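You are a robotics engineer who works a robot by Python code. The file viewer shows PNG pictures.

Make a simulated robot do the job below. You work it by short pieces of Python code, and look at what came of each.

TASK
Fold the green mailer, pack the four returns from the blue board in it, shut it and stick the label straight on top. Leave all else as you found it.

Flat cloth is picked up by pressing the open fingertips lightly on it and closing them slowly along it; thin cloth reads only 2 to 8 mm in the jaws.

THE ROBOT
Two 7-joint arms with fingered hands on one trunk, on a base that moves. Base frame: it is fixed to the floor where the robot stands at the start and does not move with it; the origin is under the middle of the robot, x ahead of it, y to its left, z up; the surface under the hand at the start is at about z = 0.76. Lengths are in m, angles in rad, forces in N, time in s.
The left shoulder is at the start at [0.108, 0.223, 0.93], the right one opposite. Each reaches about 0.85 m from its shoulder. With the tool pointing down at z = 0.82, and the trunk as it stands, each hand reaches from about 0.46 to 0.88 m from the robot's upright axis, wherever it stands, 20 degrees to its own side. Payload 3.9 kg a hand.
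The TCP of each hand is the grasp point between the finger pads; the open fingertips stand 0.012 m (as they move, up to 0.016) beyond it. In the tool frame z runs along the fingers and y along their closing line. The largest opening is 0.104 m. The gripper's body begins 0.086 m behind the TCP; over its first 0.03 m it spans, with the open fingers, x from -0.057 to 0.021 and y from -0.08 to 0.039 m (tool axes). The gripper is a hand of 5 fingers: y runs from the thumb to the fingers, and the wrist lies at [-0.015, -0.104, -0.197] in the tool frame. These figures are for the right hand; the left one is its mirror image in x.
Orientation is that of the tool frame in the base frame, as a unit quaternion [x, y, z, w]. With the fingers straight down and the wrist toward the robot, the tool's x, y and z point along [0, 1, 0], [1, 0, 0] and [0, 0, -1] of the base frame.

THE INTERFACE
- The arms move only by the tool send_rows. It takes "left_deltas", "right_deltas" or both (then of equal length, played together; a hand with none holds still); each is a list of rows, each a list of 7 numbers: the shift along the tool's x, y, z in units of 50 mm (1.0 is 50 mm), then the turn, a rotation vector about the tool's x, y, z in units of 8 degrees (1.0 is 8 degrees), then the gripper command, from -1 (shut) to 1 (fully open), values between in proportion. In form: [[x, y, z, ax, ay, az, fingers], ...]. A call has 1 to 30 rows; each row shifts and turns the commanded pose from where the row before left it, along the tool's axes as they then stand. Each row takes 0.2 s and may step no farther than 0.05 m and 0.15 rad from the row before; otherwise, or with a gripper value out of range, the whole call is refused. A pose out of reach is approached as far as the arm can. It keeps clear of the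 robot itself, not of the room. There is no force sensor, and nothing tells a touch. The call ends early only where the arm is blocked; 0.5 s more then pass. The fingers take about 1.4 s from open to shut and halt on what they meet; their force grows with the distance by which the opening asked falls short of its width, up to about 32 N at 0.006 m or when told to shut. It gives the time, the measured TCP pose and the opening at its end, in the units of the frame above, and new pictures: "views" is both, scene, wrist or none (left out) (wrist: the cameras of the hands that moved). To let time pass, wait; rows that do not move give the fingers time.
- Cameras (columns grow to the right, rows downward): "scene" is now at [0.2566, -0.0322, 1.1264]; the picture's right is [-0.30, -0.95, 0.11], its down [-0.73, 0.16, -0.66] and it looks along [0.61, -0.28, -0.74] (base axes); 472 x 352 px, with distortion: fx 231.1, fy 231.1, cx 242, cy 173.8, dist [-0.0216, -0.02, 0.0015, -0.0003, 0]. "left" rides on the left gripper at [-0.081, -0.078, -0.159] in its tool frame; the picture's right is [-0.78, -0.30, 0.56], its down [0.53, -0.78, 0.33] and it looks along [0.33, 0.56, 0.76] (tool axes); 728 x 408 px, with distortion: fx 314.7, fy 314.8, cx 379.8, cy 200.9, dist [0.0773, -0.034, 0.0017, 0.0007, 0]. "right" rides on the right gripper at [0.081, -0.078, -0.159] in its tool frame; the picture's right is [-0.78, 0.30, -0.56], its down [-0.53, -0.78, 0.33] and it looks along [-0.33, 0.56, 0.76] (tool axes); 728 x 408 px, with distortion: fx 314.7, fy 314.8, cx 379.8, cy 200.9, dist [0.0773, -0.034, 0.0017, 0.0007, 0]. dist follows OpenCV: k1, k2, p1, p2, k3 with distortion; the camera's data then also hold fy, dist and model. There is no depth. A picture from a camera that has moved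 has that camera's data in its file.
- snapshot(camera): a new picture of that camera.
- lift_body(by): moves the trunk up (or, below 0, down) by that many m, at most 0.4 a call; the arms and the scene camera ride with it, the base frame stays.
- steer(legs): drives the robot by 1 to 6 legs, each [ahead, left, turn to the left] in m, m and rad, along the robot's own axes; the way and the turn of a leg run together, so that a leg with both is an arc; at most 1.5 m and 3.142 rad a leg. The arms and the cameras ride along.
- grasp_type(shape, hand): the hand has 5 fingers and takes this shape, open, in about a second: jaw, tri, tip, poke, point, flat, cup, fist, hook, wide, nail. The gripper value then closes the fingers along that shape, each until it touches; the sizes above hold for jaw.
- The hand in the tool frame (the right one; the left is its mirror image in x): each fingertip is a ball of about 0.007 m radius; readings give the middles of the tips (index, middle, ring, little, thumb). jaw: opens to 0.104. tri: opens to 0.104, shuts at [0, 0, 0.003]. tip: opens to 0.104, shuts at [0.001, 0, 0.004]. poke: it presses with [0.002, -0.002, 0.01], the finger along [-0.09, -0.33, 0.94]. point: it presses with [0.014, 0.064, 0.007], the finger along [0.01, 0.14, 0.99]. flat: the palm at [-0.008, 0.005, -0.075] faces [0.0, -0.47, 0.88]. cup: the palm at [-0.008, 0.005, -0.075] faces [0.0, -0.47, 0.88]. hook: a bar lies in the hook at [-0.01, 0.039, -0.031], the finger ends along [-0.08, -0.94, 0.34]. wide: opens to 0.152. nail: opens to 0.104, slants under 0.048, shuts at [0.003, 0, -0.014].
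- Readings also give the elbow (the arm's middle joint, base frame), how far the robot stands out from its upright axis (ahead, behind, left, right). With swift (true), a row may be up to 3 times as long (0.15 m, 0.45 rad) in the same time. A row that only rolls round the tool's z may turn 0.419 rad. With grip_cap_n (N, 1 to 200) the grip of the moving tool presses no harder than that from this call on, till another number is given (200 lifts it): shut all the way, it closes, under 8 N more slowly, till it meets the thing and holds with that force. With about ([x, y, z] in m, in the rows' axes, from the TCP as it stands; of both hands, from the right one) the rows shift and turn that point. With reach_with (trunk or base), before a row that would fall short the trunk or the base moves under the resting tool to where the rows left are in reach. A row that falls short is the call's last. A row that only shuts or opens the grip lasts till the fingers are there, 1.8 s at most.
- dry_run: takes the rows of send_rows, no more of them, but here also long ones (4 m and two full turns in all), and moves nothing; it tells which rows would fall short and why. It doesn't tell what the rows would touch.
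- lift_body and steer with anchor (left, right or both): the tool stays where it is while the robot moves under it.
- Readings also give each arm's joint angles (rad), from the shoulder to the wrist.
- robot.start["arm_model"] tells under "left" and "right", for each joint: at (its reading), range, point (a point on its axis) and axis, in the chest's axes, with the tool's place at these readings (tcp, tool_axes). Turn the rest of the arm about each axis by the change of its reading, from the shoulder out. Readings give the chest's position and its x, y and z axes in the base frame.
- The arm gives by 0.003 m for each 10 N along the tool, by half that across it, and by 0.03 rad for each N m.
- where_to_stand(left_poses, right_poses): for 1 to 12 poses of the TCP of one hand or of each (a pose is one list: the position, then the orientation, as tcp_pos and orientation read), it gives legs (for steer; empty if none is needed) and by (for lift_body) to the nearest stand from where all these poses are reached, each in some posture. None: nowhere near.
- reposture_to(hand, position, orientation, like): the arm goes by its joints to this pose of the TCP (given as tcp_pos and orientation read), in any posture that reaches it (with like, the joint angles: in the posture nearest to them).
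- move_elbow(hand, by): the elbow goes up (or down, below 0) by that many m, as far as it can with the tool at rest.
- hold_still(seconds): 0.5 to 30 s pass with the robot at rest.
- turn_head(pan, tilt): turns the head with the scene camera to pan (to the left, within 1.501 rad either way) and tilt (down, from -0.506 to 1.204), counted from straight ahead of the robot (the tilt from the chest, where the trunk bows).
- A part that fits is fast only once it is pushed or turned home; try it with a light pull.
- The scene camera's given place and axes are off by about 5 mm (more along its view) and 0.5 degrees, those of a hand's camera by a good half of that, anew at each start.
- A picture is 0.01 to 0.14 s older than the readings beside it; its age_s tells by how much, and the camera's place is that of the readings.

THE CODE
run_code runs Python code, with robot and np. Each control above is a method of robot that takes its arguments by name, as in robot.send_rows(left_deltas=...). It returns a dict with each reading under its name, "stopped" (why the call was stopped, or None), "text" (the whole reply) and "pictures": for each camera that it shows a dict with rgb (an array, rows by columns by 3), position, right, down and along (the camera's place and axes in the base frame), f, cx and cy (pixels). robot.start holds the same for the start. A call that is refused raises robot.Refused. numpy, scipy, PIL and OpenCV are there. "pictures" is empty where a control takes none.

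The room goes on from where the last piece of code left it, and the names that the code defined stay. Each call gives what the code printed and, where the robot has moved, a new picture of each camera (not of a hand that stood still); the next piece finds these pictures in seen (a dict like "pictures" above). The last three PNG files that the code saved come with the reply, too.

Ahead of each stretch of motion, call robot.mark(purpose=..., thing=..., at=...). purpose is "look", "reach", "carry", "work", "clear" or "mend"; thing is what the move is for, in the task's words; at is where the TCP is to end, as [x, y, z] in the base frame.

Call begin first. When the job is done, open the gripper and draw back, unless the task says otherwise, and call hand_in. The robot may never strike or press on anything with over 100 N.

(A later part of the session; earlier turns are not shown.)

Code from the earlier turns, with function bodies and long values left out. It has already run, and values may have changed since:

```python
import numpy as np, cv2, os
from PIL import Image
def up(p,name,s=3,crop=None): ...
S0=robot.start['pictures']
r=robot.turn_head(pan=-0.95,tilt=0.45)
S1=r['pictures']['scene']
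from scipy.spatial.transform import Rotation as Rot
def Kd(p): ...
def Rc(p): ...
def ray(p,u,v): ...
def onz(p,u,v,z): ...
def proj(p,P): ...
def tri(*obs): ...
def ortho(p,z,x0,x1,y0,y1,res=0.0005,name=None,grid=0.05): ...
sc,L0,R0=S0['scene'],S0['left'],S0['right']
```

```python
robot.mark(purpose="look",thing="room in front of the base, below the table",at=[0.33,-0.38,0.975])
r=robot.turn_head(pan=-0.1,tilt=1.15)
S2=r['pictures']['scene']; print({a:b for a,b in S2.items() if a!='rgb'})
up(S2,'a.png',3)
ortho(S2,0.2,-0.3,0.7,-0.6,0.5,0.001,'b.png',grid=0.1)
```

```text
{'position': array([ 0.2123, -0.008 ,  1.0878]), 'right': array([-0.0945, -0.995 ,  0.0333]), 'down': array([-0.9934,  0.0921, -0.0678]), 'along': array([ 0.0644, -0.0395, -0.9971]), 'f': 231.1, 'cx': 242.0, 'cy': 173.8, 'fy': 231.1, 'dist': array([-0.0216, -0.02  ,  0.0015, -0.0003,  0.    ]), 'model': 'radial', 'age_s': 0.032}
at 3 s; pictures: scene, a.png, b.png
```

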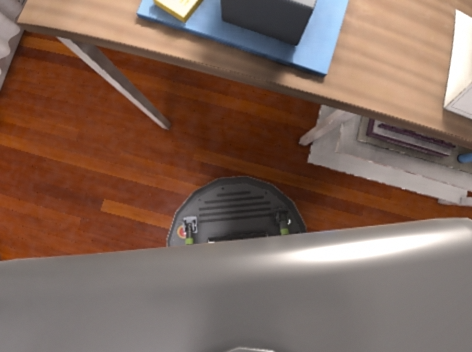

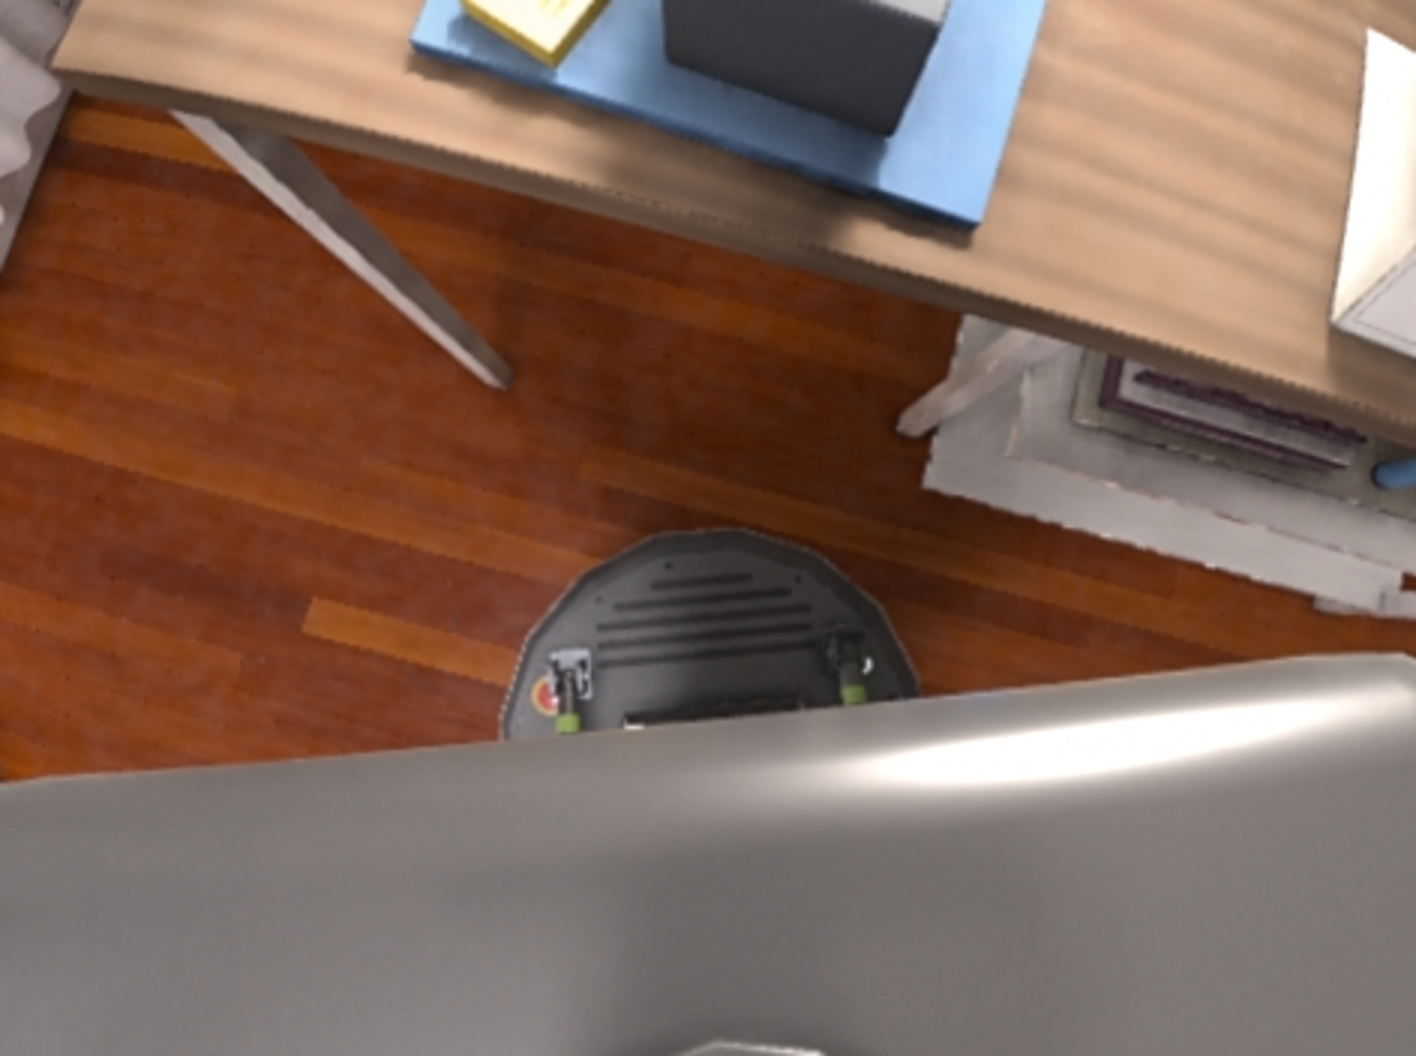

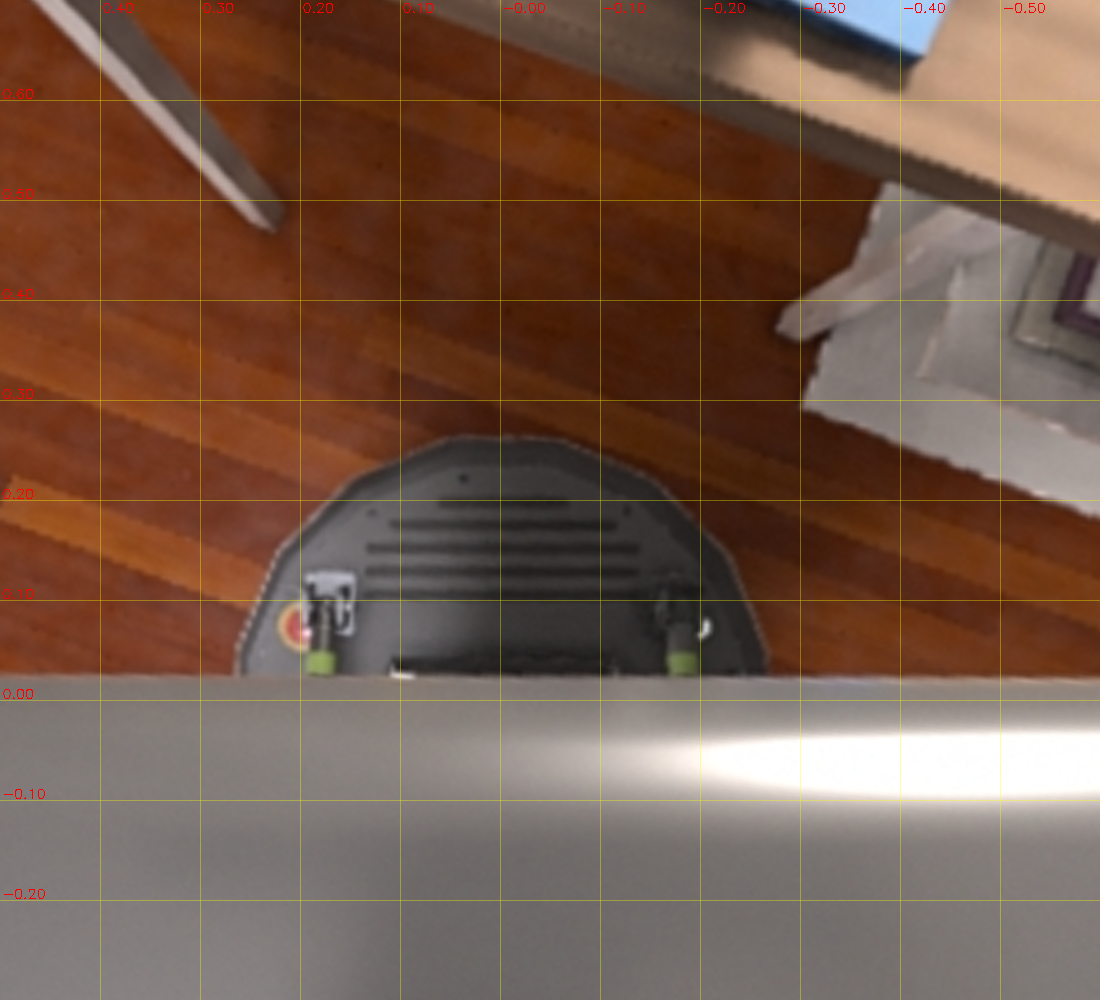

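```python
ST=dict(robot.start); ST.update({k:v for k,v in r.items() if k!='pictures'})
def upd(r):
    ST.update({k:v for k,v in r.items() if k not in('pictures',)}); return r
AM=robot.start['arm_model']
def fk(side,q,st=None):
    st=st or ST
    m=AM[side]; R=np.eye(3); t=np.zeros(3); pts=[];axs=[]
    for i in range(7):
        p=R@np.array(m['point'][i])+t; a=R@np.array(m['axis'][i]); a/=np.linalg.norm(a)
        pts.append(p);axs.append(a)
        Ri=Rot.from_rotvec(a*(q[i]-m['at'][i])).as_matrix()
        t=Ri@(t-p)+p; R=Ri@R
    tcp=R@np.array(m['tcp'])+t; T=R@np.array(m['tool_axes']).T
    C=np.array(st['chest axes']).T; c=np.array(st['chest position'])
    return C@tcp+c, C@T, np.array(pts)@C.T+c, np.array(axs)@C.T
for s in('left','right'):
    p,T,pts,_=fk(s,ST[s+'_joint angles']); print(s,p,ST[s+'_tcp_pos'],pts[3],ST[s+'_elbow'],pts[1],pts[5])
def Rdown(yaw=0,pitch=0,roll=0):
    # yaw (deg, left +) of the thumb->finger line; pitch>0: fingers tilt ahead; roll about that line
    R0_=np.array([[0,1,0],[1,0,0],[0,0,-1.]]).T
    return Rot.from_euler('ZYX',[yaw,-pitch,roll],degrees=True).as_matrix()@R0_
def pose7(p,R): return list(map(float,p))+list(map(float,Rot.from_matrix(R).as_quat()))
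th=np.radians(-14); A=np.array([np.cos(th),np.sin(th),0]); B=np.array([-np.sin(th),np.cos(th),0]); C0=np.array([0.785,-0.325,0.76]); Z=np.array([0,0,1.])
bp=lambda a,b,z:C0+a*A+b*B+z*Z
w=robot.where_to_stand(left_poses=[pose7(bp(0,0.28,0.015),Rdown(-14)),pose7(bp(0.15,0.1,0.1),Rdown(-14)),pose7(bp(0,0.0,0.015),Rdown(-14))],right_poses=[pose7(bp(0,-0.28,0.015),Rdown(-14)),pose7(bp(0.15,-0.1,0.1),Rdown(-14))])
print(w)
```

```text
left [0.5234 0.0306 0.9476] [0.5256, 0.0295, 0.9438] [0.4185 0.3072 0.992 ] [0.4186, 0.3054, 0.9922] [0.1072 0.2232 0.9305] [0.4187 0.0454 1.1447]
right [ 0.327  -0.3795  0.9793] [0.329, -0.3815, 0.9749] [ 0.1158 -0.5508  0.9397] [0.1148, -0.5512, 0.9403] [ 0.1072 -0.2229  0.9305] [ 0.2224 -0.3947  1.1765]
{'stopped': None, 'text': 'legs: [[0.375, 0.0, 0.0], [0.0, 0.0, -0.262]]\nby: 0.2', 'legs': [[0.375, 0.0, 0.0], [0.0, 0.0, -0.262]], 'by': 0.2, 'pictures': {}}
at 3 s; pictures: scene
```

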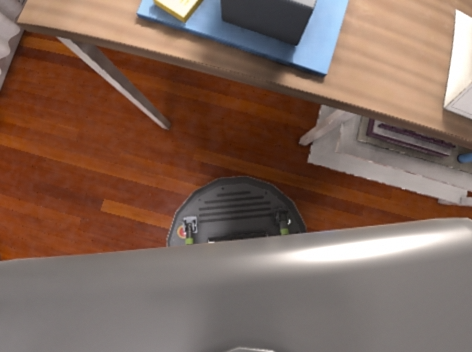

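```python
robot.mark(purpose="reach",thing="green mailer (raise the trunk to reach over the card and printer)",at=[0.33,-0.38,1.175])
r=upd(robot.lift_body(by=0.2)); print(r['text'])
R1=robot.snapshot(camera='right')['pictures']['right']; L1=robot.snapshot(camera='left')['pictures']['left']; S3=robot.snapshot(camera='scene')['pictures']['scene']
up(R1,'a.png',2); up(L1,'b.png',2); up(S3,'c.png',2)
```

```text
clock: 6.0
left_tcp_pos: [0.525, 0.0285, 1.1432]
left_orientation: [0.708, 0.706, -0.002, 0.0]
left_grip_width: 0.1036
left_shape: jaw
left_fingertips: [[-0.0051, 0.0582, 0.0028], [0.0111, 0.0592, 0.0038], [0.0276, 0.0596, -0.0001], [0.0428, 0.0574, -0.0185], [0.0004, -0.0587, 0.0017]]
left_joint angles: [1.578, 0.208, -0.904, 1.585, 0.845, -1.962, 0.993]
left_elbow: [0.3463, 0.2762, 1.1587]
right_tcp_pos: [0.3287, -0.3825, 1.1764]
right_orientation: [0.707, 0.708, 0.001, -0.001]
right_grip_width: 0.1033
right_shape: jaw
right_fingertips: [[0.0062, 0.058, 0.0031], [-0.0108, 0.0585, 0.004], [-0.0286, 0.0588, -0.0005], [-0.0426, 0.0578, -0.0189], [-0.0004, -0.0589, 0.0018]]
right_joint angles: [0.461, 1.669, 0.356, 2.135, -1.424, 1.618, -2.546]
right_elbow: [0.0269, -0.5481, 1.2034]
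trunk travel left (down, up): [-0.275, 0.116]
robot x, y, heading: [-0.0012, -0.0018, -0.002]
stands out: [0.602, 0.381, 0.346, 0.621]
chest position: [-0.0162, -0.0017, 1.1608]
chest axes: [[0.9987, 0.0001, -0.0506], [0.0, 1.0, 0.0019], [0.0506, -0.0019, 0.9987]]
head pan, tilt: [-0.101, 1.15]
at 6 s; pictures: scene, right, left, a.png, b.png, c.png
```

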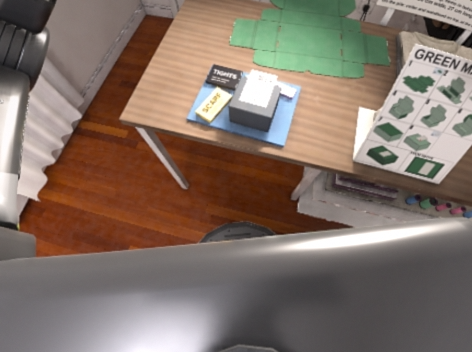

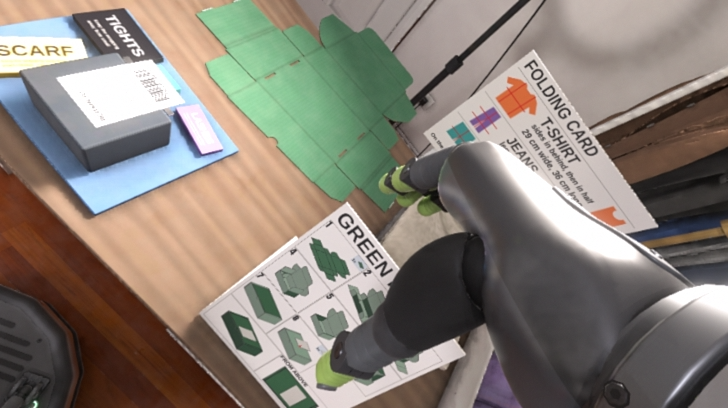

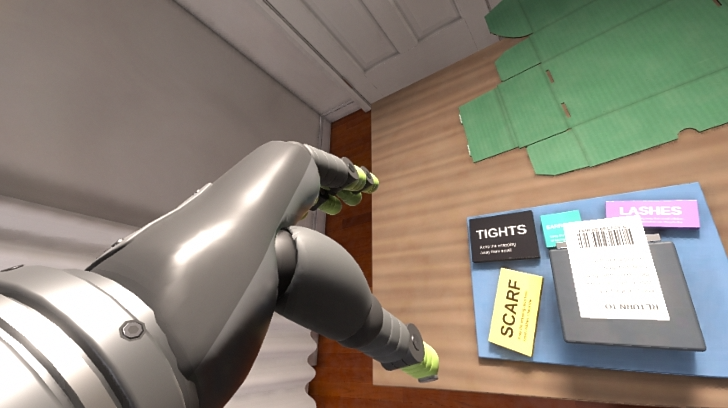

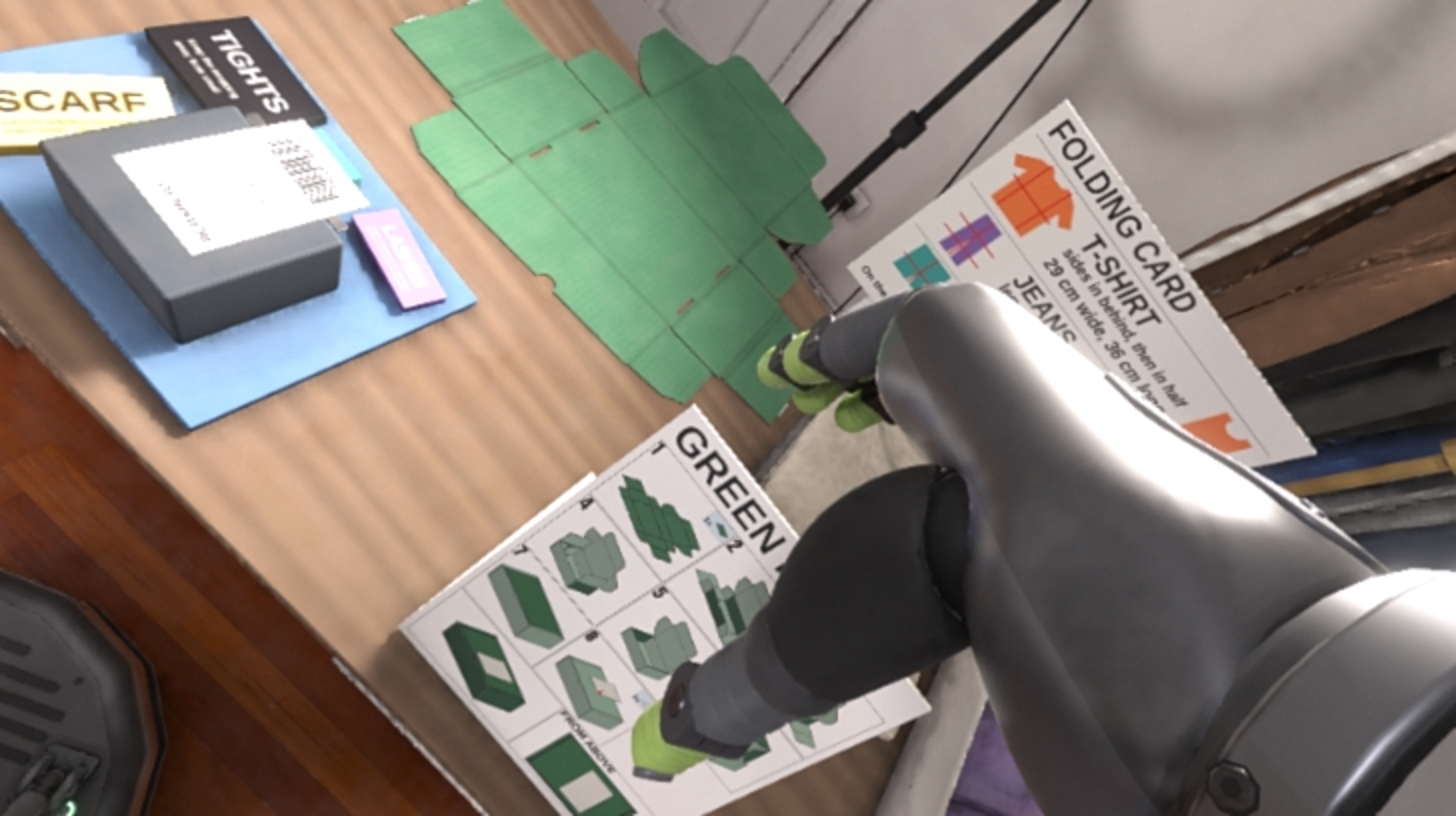

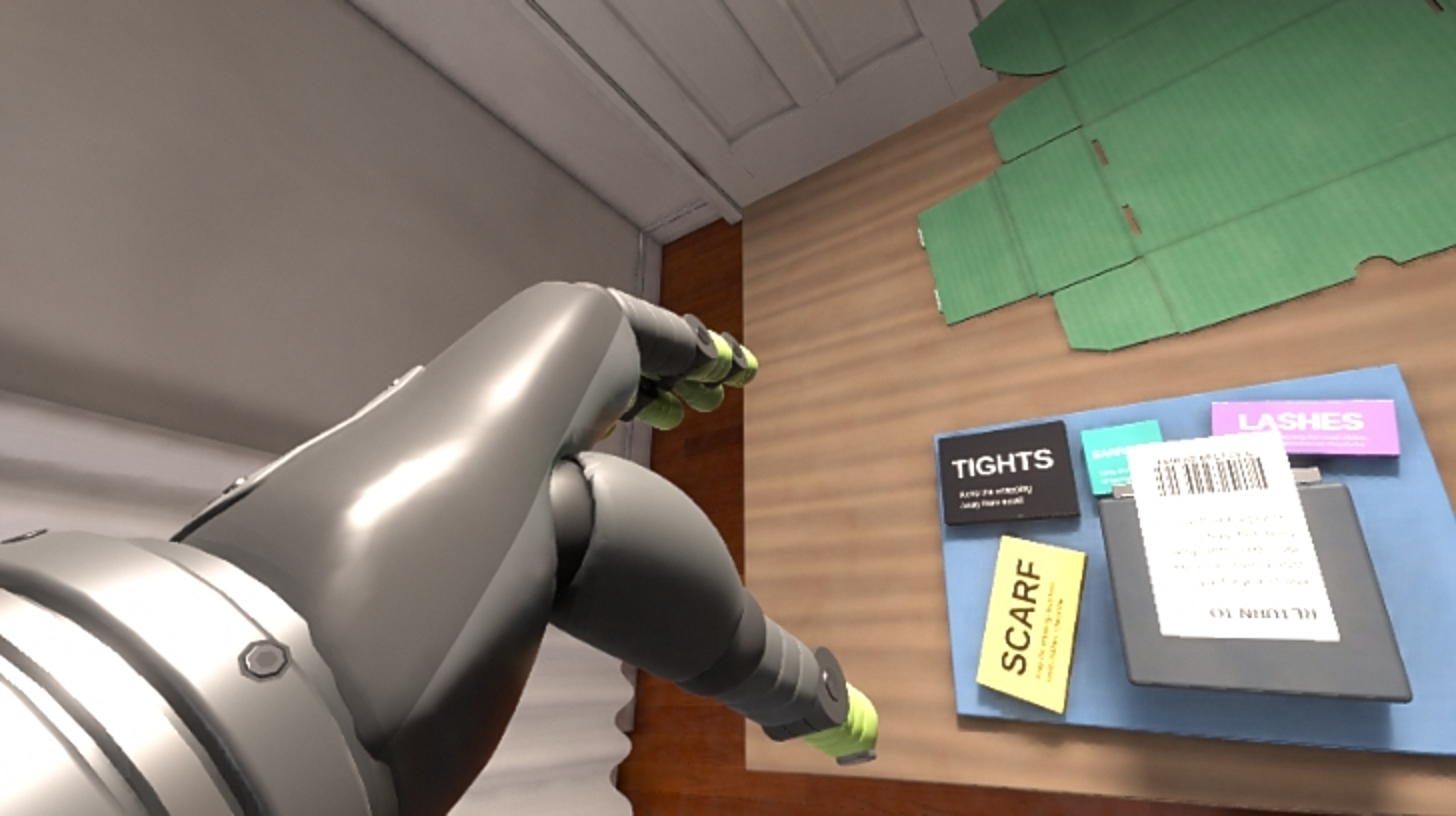

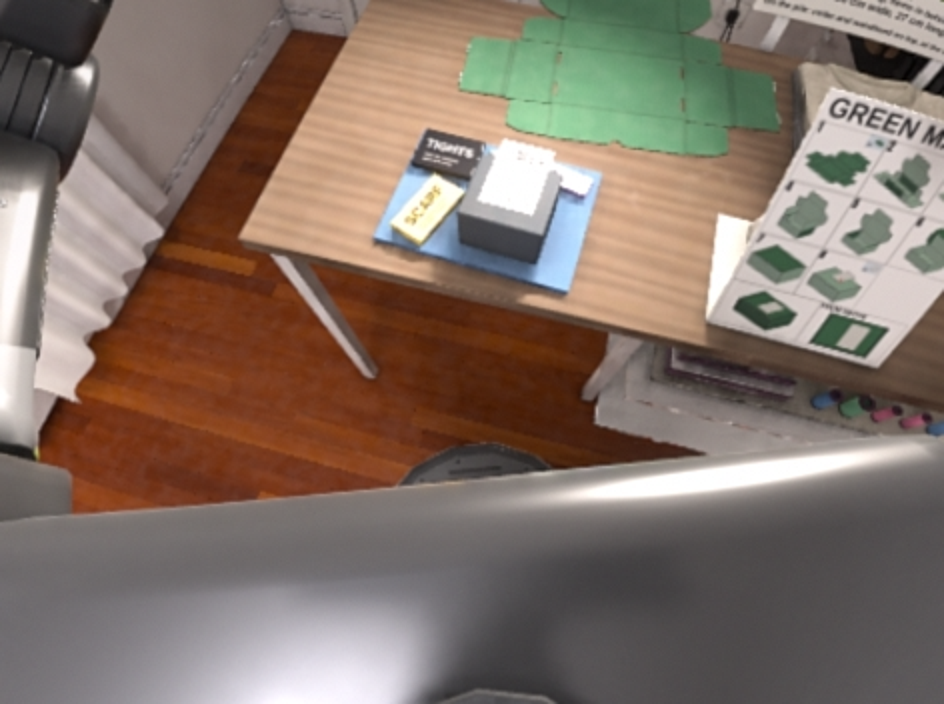

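```python
def zoom(p,name,crop,s,tick=10,pts=None,lines=None):
    im=np.asarray(p['rgb'],np.uint8)[crop[1]:crop[3],crop[0]:crop[2]]
    im=cv2.resize(im,None,fx=s,fy=s,interpolation=cv2.INTER_CUBIC)
    f=lambda u,v:(int(round((u-crop[0]+.5)*s-.5)),int(round((v-crop[1]+.5)*s-.5)))
    if tick:
        for u in range(-(-crop[0]//tick)*tick,crop[2],tick):
            x=f(u,0)[0]; cv2.line(im,(x,0),(x,6),(255,255,0),1)
            if u%(2*tick)==0: cv2.putText(im,str(u),(x-12,18),0,0.4,(255,255,0),1)
        for v in range(-(-crop[1]//tick)*tick,crop[3],tick):
            y=f(0,v)[1]; cv2.line(im,(0,y),(6,y),(255,255,0),1)
            if v%(2*tick)==0: cv2.putText(im,str(v),(8,y+4),0,0.4,(255,255,0),1)
    if pts is not None:
        for u,v in proj(p,pts): cv2.circle(im,f(u,v),3,(255,0,0),1,cv2.LINE_AA)
    if lines is not None:
        for P,Q in lines:
            PP=np.linspace(P,Q,8); cz=(PP-p['position'])@Rc(p)
            if (cz[:,2]<0.02).any() or (np.hypot(cz[:,0],cz[:,1])/cz[:,2]>1.55).any(): continue
            uv=proj(p,PP)
            for i in range(7): cv2.line(im,f(*uv[i]),f(*uv[i+1]),(255,0,0),1,cv2.LINE_AA)
    Image.fromarray(im).save(name)
zoom(L1,'a.png',(450,0,728,190),5)
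zoom(R1,'b.png',(180,0,430,220),5)
ortho(L1,0.762,0.55,1.2,-0.65,0.05,0.0005,'c.png')
```

```text
at 6 s; pictures: a.png, b.png, c.png
```

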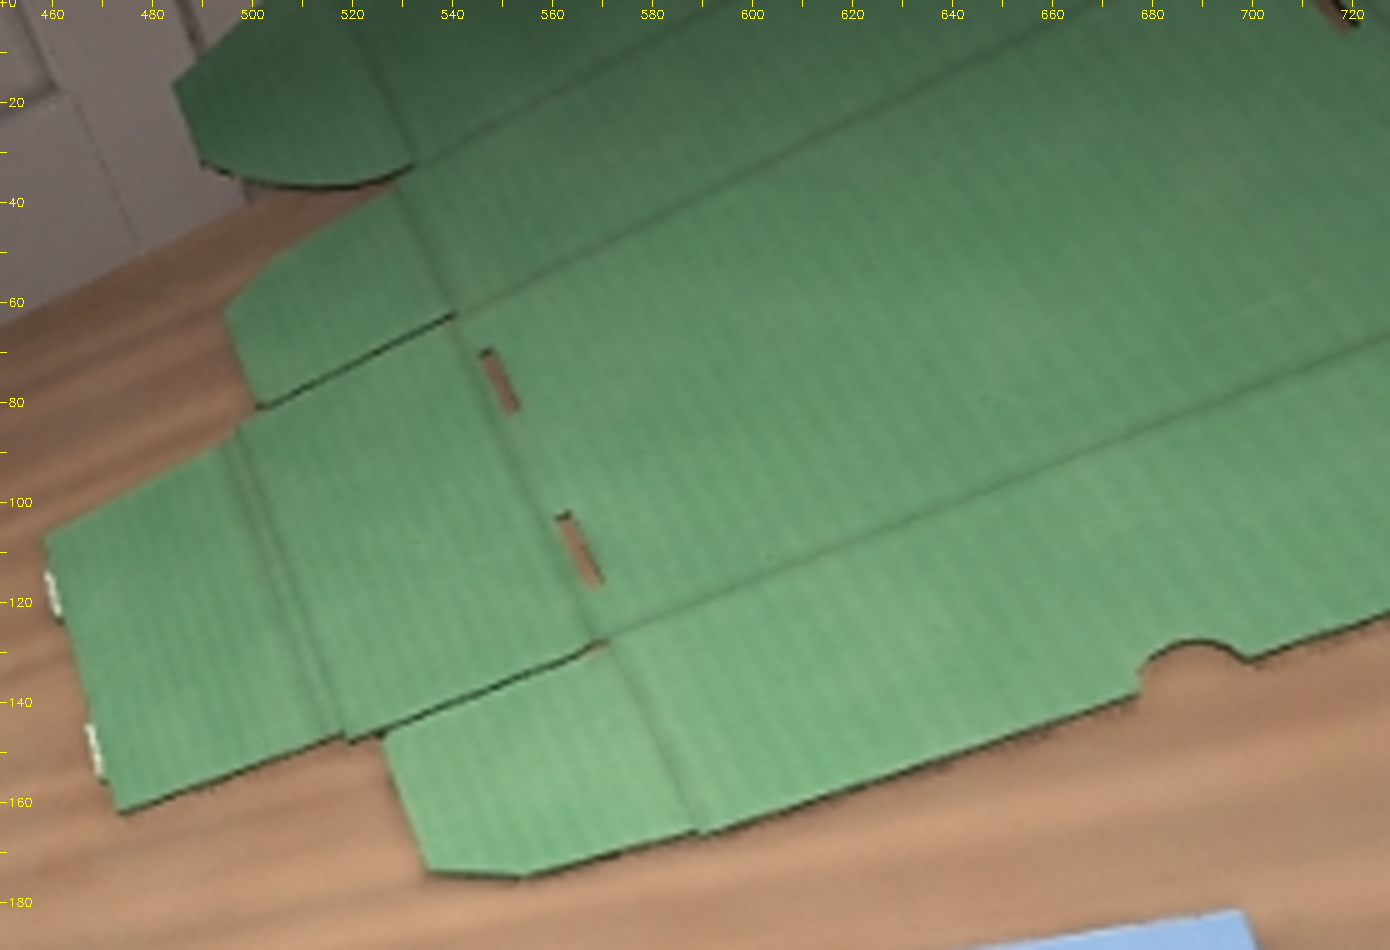

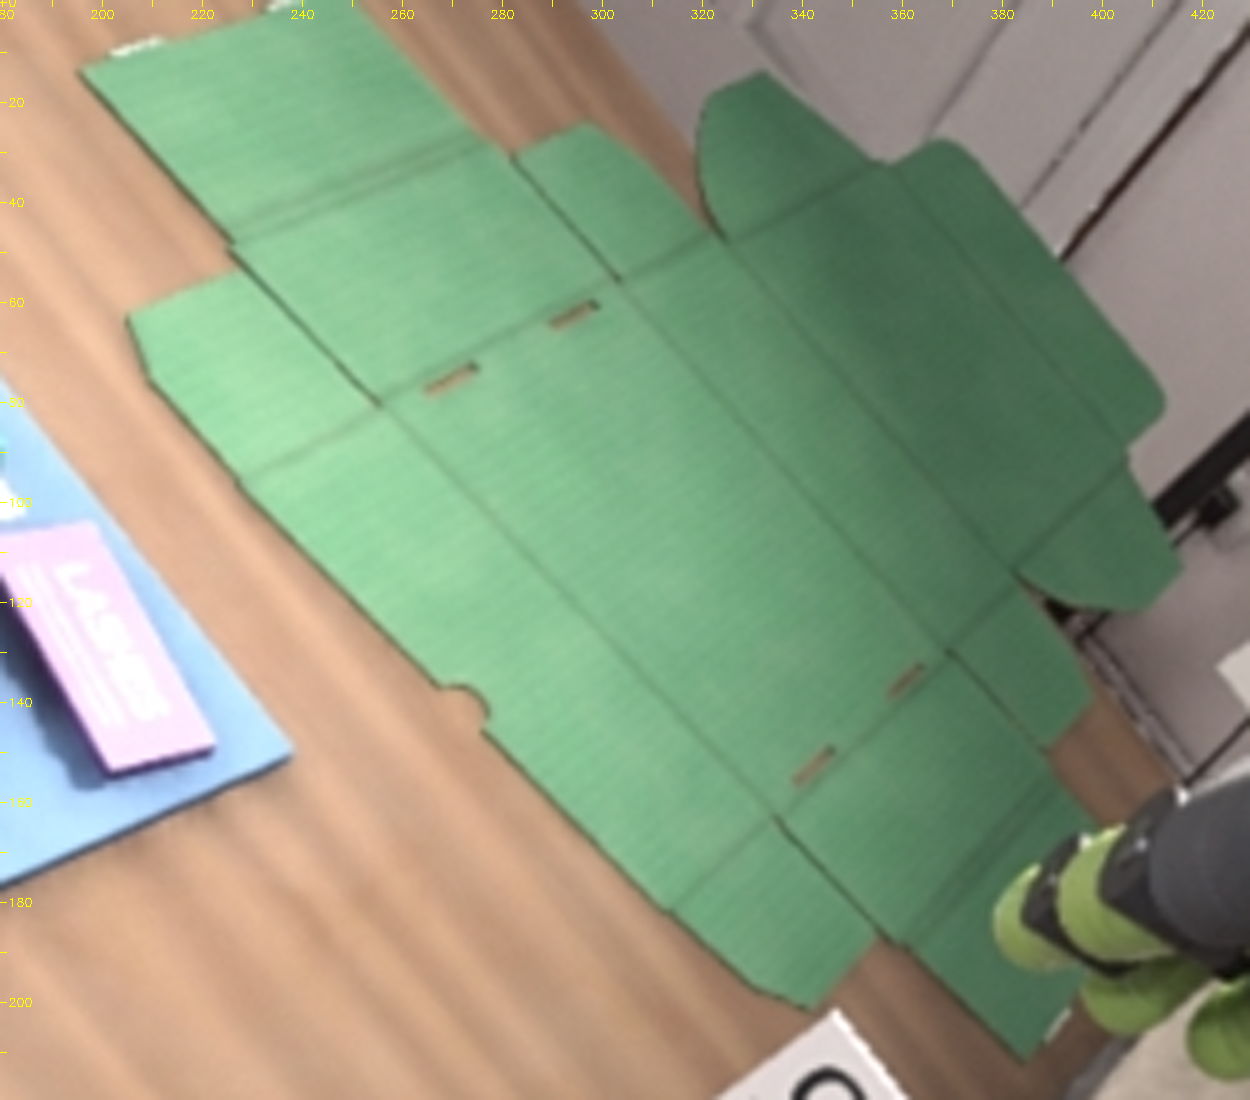

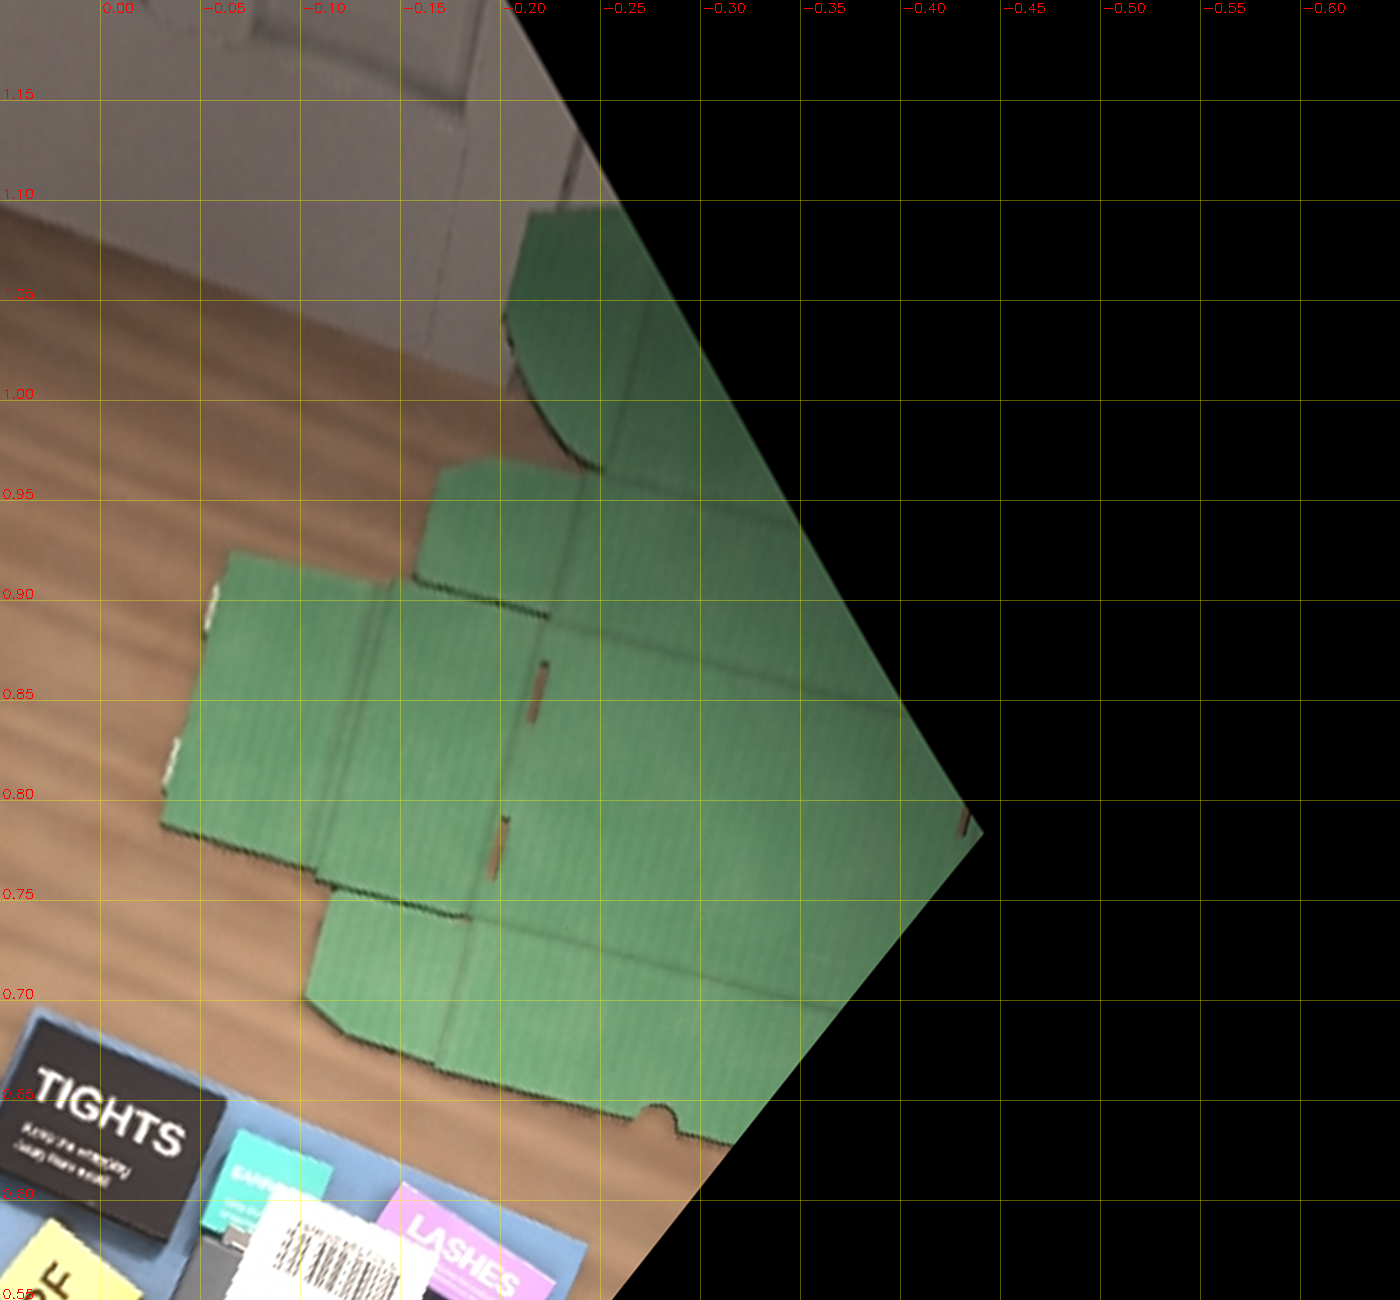

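```python
zl=lambda x,y:(L1,450+(x+.5)/5-.5,(y+.5)/5-.5)
zr=lambda x,y:(R1,180+(x+.5)/5-.5,(y+.5)/5-.5)
pts={'floorFL':(zl(606,640),zr(381,405)),'floorBL':(zl(456,314),zr(621,280)),'slotFL':(zl(579,550),zr(452,380)),'slotBL':(zl(500,381),zr(574,315)),
'innerL_near':(zl(119,812),zr(80,70)),'outerL_near':(zl(349,742),zr(229,251)),'earFL_c':(zl(427,870),zr(127,316)),'frontL_top':(zl(703,833),zr(241,484)),'notchL':(zl(1139,693),zr(441,686)),'notchR':(zl(1251,659),zr(483,731)),
'earBL_in':(zl(259,407),zr(513,156)),'lidhingeL':(zl(415,164),zr(726,241)),'wingL_far':(zl(174,85),zr(765,70)),'boardFR':(zl(1240,910),zr(293,752))}
for k,v in pts.items(): print(k,*tri(*v))
for k,v in {'floorFR':zr(777,818),'floorBR':zr(948,651),'innerR_near':zr(1026,1059),'frontR_top':zr(667,909),'lidhingeR':zr(1016,571),'tuckR':zr(1128,452),'tuckL':zr(888,164)}.items(): print(k,onz(*v,0.763))
print('table corner',tri((S3,241/2,237/2),(S2,52/3,68/3),(L1,745/2,768/2)))
print('table edge',[onz(S2,u/3,v/3,0.76) for u,v in((52,68),(600,180),(1000,300),(1400,405))])
print('table far-left',onz(L1,742/2,208/2,0.76),onz(L1,1010/2,78/2,0.76))
print('card top-left',tri((R1,695/2,404/2),(R0,962/2,220/2),(S1,699/3,266/3),(S3,833/2,88/2)))
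print('card top-right',onz(R1,930/2,709/2,1.021),'bottom right',tri((S3,879/2,366/2),(S1,945/3,665/3)))
print('sign bl',tri((R1,847/2,266/2),(R0,976/2,168/2),(S1,464/3,258/3)))
o,w=ray(R1,1066/2,99/2); print([o+w*t for t in (0.7,0.75,0.8,0.85)])
print('stool',tri((S3,594/2,422/2),(S2,922/3,486/3),(sc,850/3,987/3)),'leg',tri((S3,371/2,378/2),(S2,503/3,388/3),(sc,355/3,958/3)))
zoom(L0,'a.png',(330,150,460,400),5)
zoom(R0,'b.png',(300,150,460,400),5)
```

```text
floorFL [ 0.7422 -0.1865  0.7624] [0.001440274301373585, 0.0014402743013733753]
floorBL [ 0.8935 -0.2263  0.763 ] [0.0028728047148880716, 0.0028728047148880694]
slotFL [ 0.7778 -0.1999  0.7618] [0.0019227384066491844, 0.0019227384066493472]
slotBL [ 0.8561 -0.2203  0.7621] [0.0023347044723488154, 0.0023347044723488874]
innerL_near [ 0.7888 -0.0312  0.7639] [0.0014816429769889668, 0.0014816429769891701]
outerL_near [ 0.7633 -0.1087  0.7593] [0.0014082963539983997, 0.0014082963539982106]
earFL_c [ 0.7043 -0.1024  0.7601] [0.0011756578601251615, 0.0011756578601247944]
frontL_top [ 0.6684 -0.1689  0.7605] [0.0014885962558131407, 0.0014885962558130977]
notchL [ 0.6427 -0.269   0.7593] [0.0014329348562144124, 0.0014329348562144475]
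notchR [ 0.6364 -0.2917  0.7585] [0.0013543386143559334, 0.0013543386143558473]
earBL_in [ 0.9142 -0.1582  0.7621] [0.0023993778484791306, 0.002399377848479145]
lidhingeL [ 0.966  -0.2528  0.7638] [0.002379524201792025, 0.002379524201792012]
wingL_far [ 1.0964 -0.2169  0.7629] [0.0036384147478078096, 0.003638414747807793]
boardFR [ 0.5774 -0.243   0.7651] [0.0005376985535698399, 0.0005376985535698162]
floorFR [ 0.6845 -0.4146  0.763 ]
floorBR [ 0.8362 -0.4522  0.763 ]
innerR_near [ 0.6518 -0.5735  0.763 ]
frontR_top [ 0.6115 -0.3917  0.763 ]
lidhingeR [ 0.9167 -0.4669  0.763 ]
tuckR [ 1.0625 -0.4987  0.763 ]
tuckL [ 1.1151 -0.2967  0.763 ]
table corner (array([0.5153, 0.3193, 0.7567]), [0.005464965674209956, 0.003898792391727288, 0.007178449791829504])
table edge [array([0.5073, 0.3121, 0.76  ]), array([0.407 , 0.0248, 0.76  ]), array([ 0.3305, -0.1667,  0.76  ]), array([ 0.2622, -0.3774,  0.76  ])]
table far-left [1.1173 0.1058 0.76  ] [ 0.9995 -0.2126  0.76  ]
card top-left (array([ 0.4475, -0.3996,  1.0218]), [0.002723378350347552, 0.0027259292240151573, 0.0024594173452628385, 0.0033197610576723257])
card top-right [ 0.3583 -0.6252  1.021 ] bottom right (array([ 0.219 , -0.568 ,  0.7614]), [0.0010803284598168662, 0.001080328459816903])
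sign bl (array([ 0.8683, -0.5654,  0.8359]), [0.0033287652894253296, 0.0017974208096244344, 0.004625565732927282])
[array([ 0.8684, -0.563 ,  1.1369]), array([ 0.9125, -0.5816,  1.1226]), array([ 0.9567, -0.6003,  1.1084]), array([ 1.0009, -0.6189,  1.0942])]
stool (array([ 0.3008, -0.3247,  0.1371]), [0.0029347462585789983, 0.003301730329543719, 0.0014445290835206482]) leg (array([ 0.5467,  0.297 , -0.0598]), [0.0033612909174829987, 0.003196899480409562, 0.0016902379533429406])
at 6 s; pictures: a.png, b.png
```

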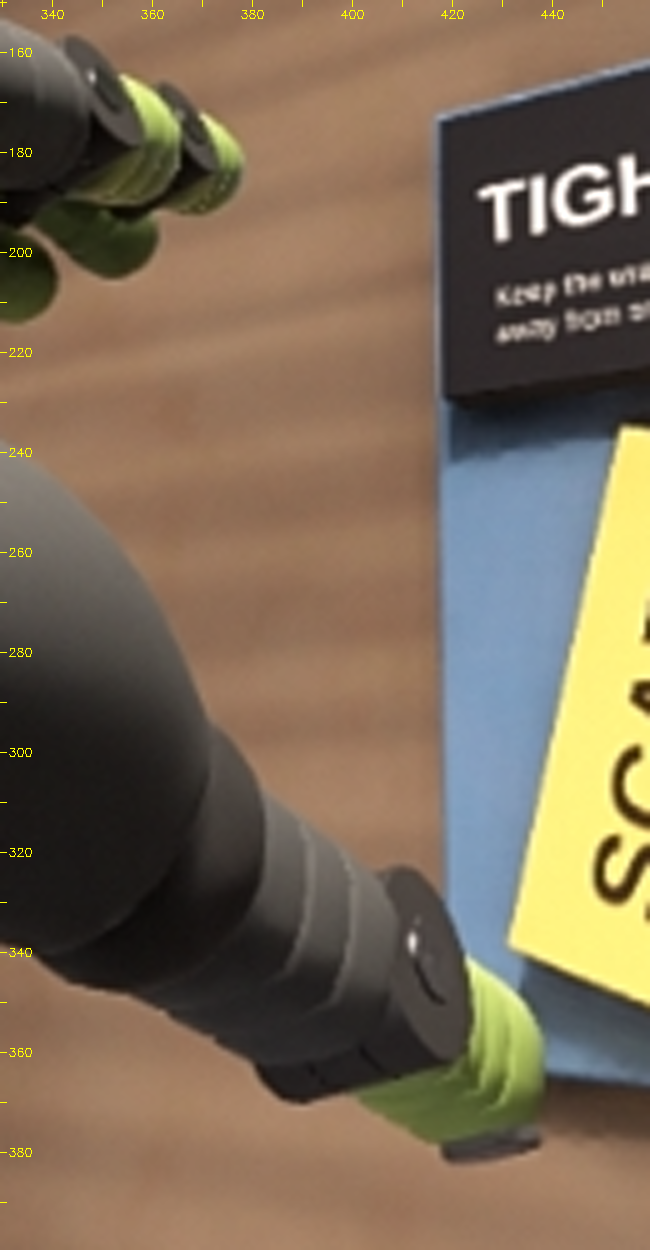

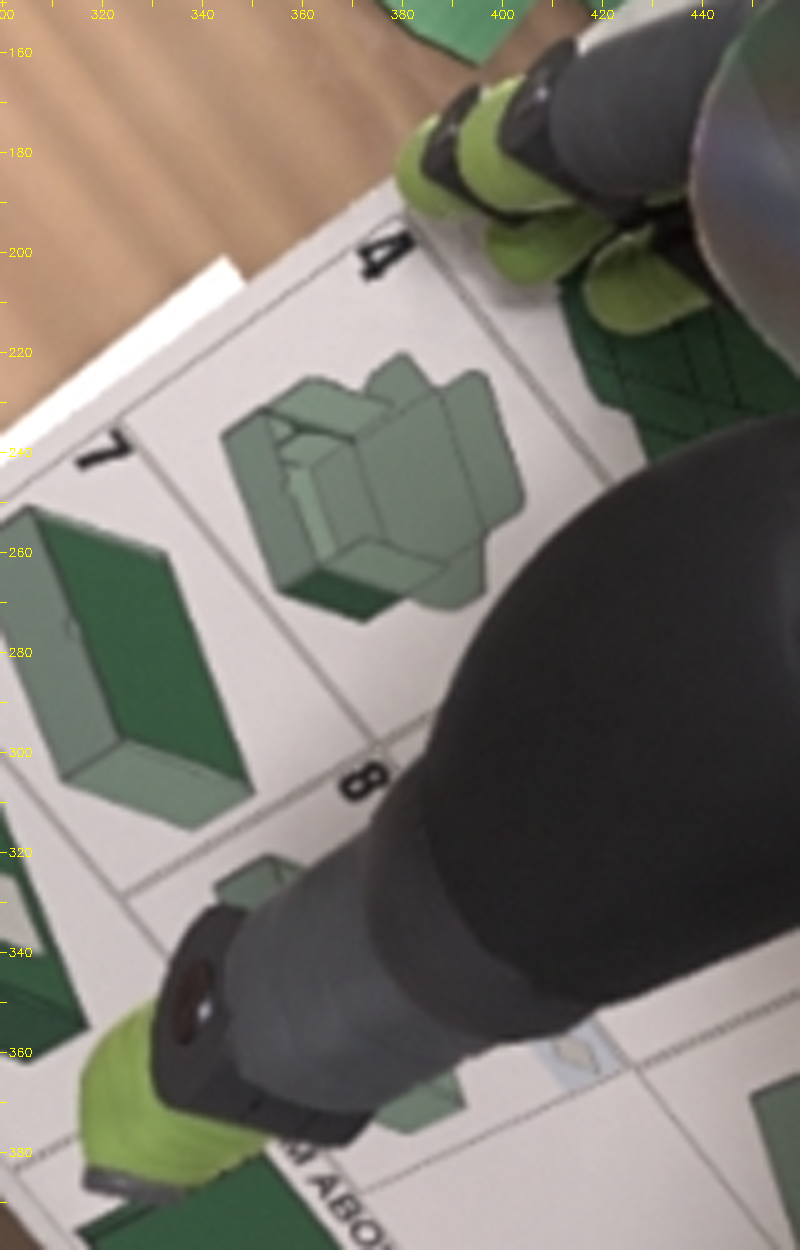

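```python
def planeview(p,O,U,V,w,h,res):
    us=np.arange(0,w,res); vs=np.arange(0,h,res); UU,VV=np.meshgrid(us,vs)
    P=O+UU.reshape(-1,1)*U+VV.reshape(-1,1)*V
    uv=proj(p,P).astype(np.float32)
    return cv2.remap(np.asarray(p['rgb'],np.uint8),uv[:,0].reshape(UU.shape),uv[:,1].reshape(UU.shape),cv2.INTER_CUBIC)
TL=np.array([0.4475,-0.3996,1.0218]); TR=np.array([0.3583,-0.6252,1.021]); BL=np.array([0.3074,-0.3398,0.765])
U=(TR-TL)/np.linalg.norm(TR-TL); V=BL-TL; V-=U*(U@V); V/=np.linalg.norm(V)
ims=[planeview(p,TL-0.01*U-0.01*V,U,V,0.26,0.32,0.0004) for p in (S1,S3,R0,R1)]
Image.fromarray(np.hstack(ims[:2])).save('a.png'); Image.fromarray(np.hstack(ims[2:])).save('b.png')
```

```text
at 6 s; pictures: a.png, b.png
```

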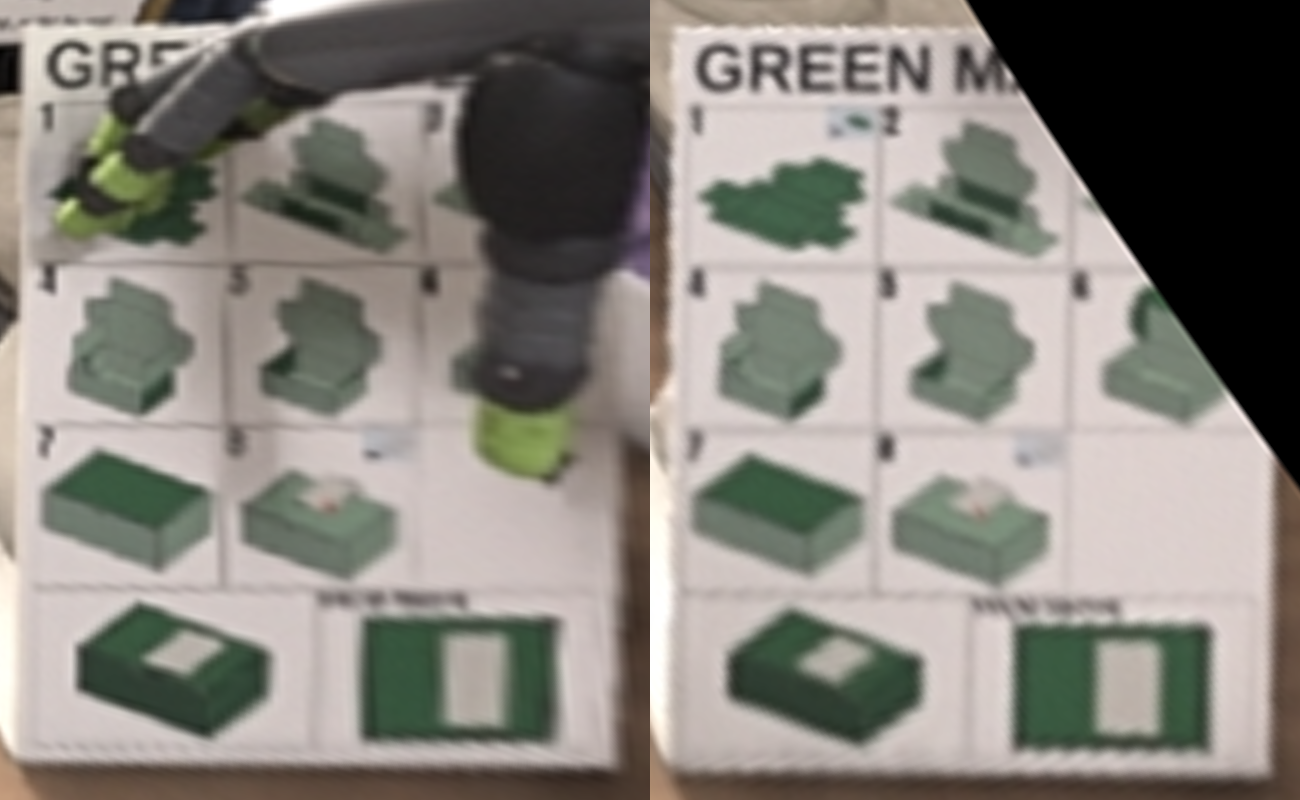

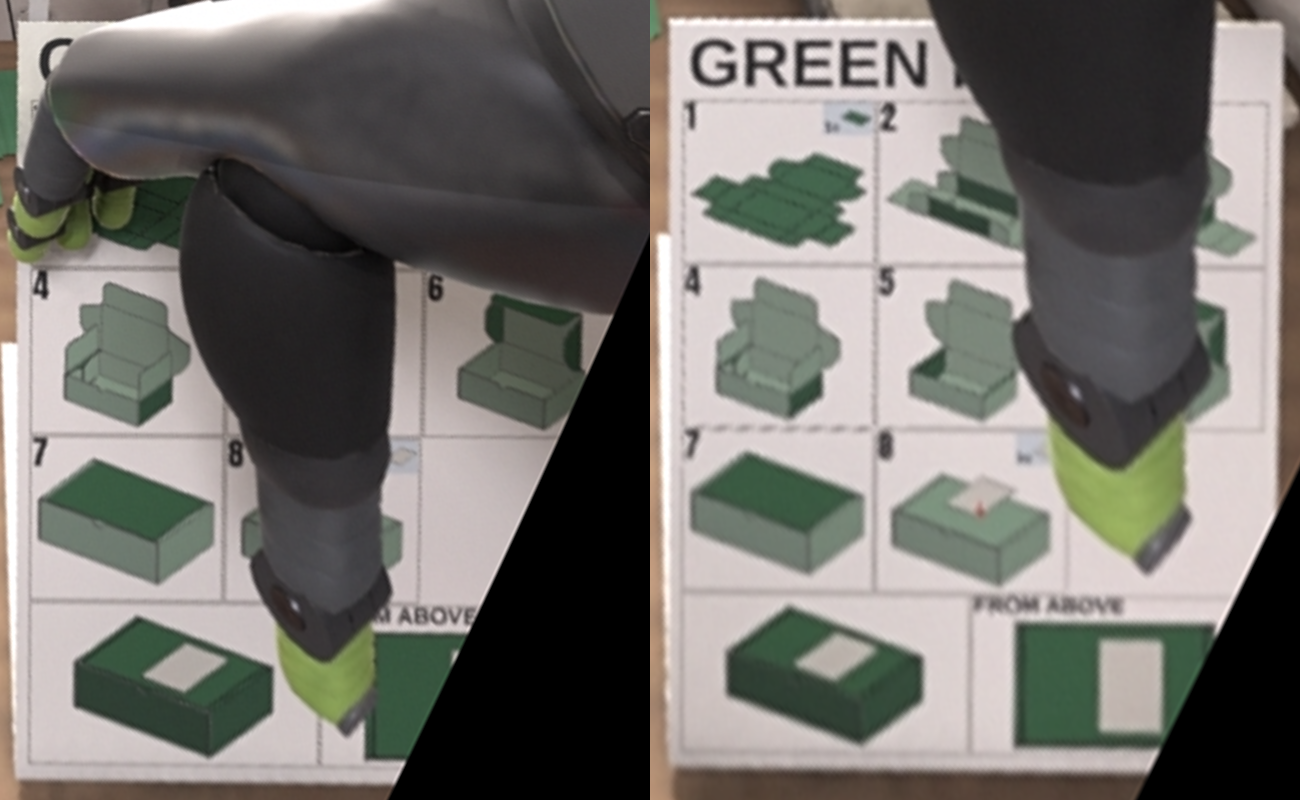

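```python
def leg_to(x,y,h):
    x0,y0,h0=ST['robot x, y, heading']; t=h-h0
    d=np.array([[np.cos(h0),np.sin(h0)],[-np.sin(h0),np.cos(h0)]])@np.array([x-x0,y-y0])
    if abs(t)<1e-4: return [d[0],d[1],0.]
    V=np.array([[np.sin(t),-(1-np.cos(t))],[1-np.cos(t),np.sin(t)]])/t
    v=np.linalg.solve(V,d); return [float(v[0]),float(v[1]),float(t)]
leg=leg_to(0.272,0.0,-0.37); print(leg)
robot.mark(purpose="reach",thing="green mailer (drive up to the table)",at=[0.77,-0.16,1.14])
upd(robot.turn_head(pan=-0.12,tilt=0.88))
r=upd(robot.steer(legs=[leg])); print(r['text'])
S4=r['pictures']['scene']; print({a:b for a,b in S4.items() if a!='rgb'})
up(S4,'a.png',3)
```

```text
[0.2696740291684463, 0.05258789327703628, -0.368]
clock: 9.7
left_tcp_pos: [0.7735, -0.161, 1.144]
left_orientation: [0.825, 0.565, -0.002, -0.002]
left_grip_width: 0.1036
left_shape: jaw
left_fingertips: [[-0.0051, 0.0582, 0.0028], [0.0111, 0.0592, 0.0038], [0.0276, 0.0596, -0.0001], [0.0428, 0.0574, -0.0185], [0.0004, -0.0587, 0.0017]]
left_joint angles: [1.578, 0.209, -0.904, 1.585, 0.846, -1.962, 0.993]
left_elbow: [0.699, 0.1359, 1.1546]
right_tcp_pos: [0.4438, -0.4736, 1.1774]
right_orientation: [0.824, 0.566, 0.002, -0.001]
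right_grip_width: 0.1033
right_shape: jaw
right_fingertips: [[0.0062, 0.058, 0.0031], [-0.0108, 0.0585, 0.004], [-0.0286, 0.0588, -0.0005], [-0.0426, 0.0578, -0.0189], [-0.0004, -0.0589, 0.0018]]
right_joint angles: [0.459, 1.67, 0.358, 2.133, -1.422, 1.618, -2.546]
right_elbow: [0.0994, -0.5199, 1.2045]
trunk travel left (down, up): [-0.276, 0.116]
robot x, y, heading: [0.272, 0.0, -0.368]
stands out: [0.602, 0.381, 0.347, 0.621]
chest position: [0.2604, 0.006, 1.1606]
chest axes: [[0.9315, -0.3603, -0.0509], [0.3608, 0.9326, 0.0018], [0.0468, -0.02, 0.9987]]
head pan, tilt: [-0.122, 0.88]
{'position': array([ 0.3577, -0.0429,  1.3594]), 'right': array([-0.4713, -0.882 ,  0.0044]), 'down': array([-0.7089,  0.3758, -0.5969]), 'along': array([ 0.5248, -0.2844, -0.8023]), 'f': 231.1, 'cx': 242.0, 'cy': 173.8, 'fy': 231.1, 'dist': array([-0.0216, -0.02  ,  0.0015, -0.0003,  0.    ]), 'model': 'radial', 'age_s': 0.022}
at 10 s; pictures: scene, right, left, a.png
```

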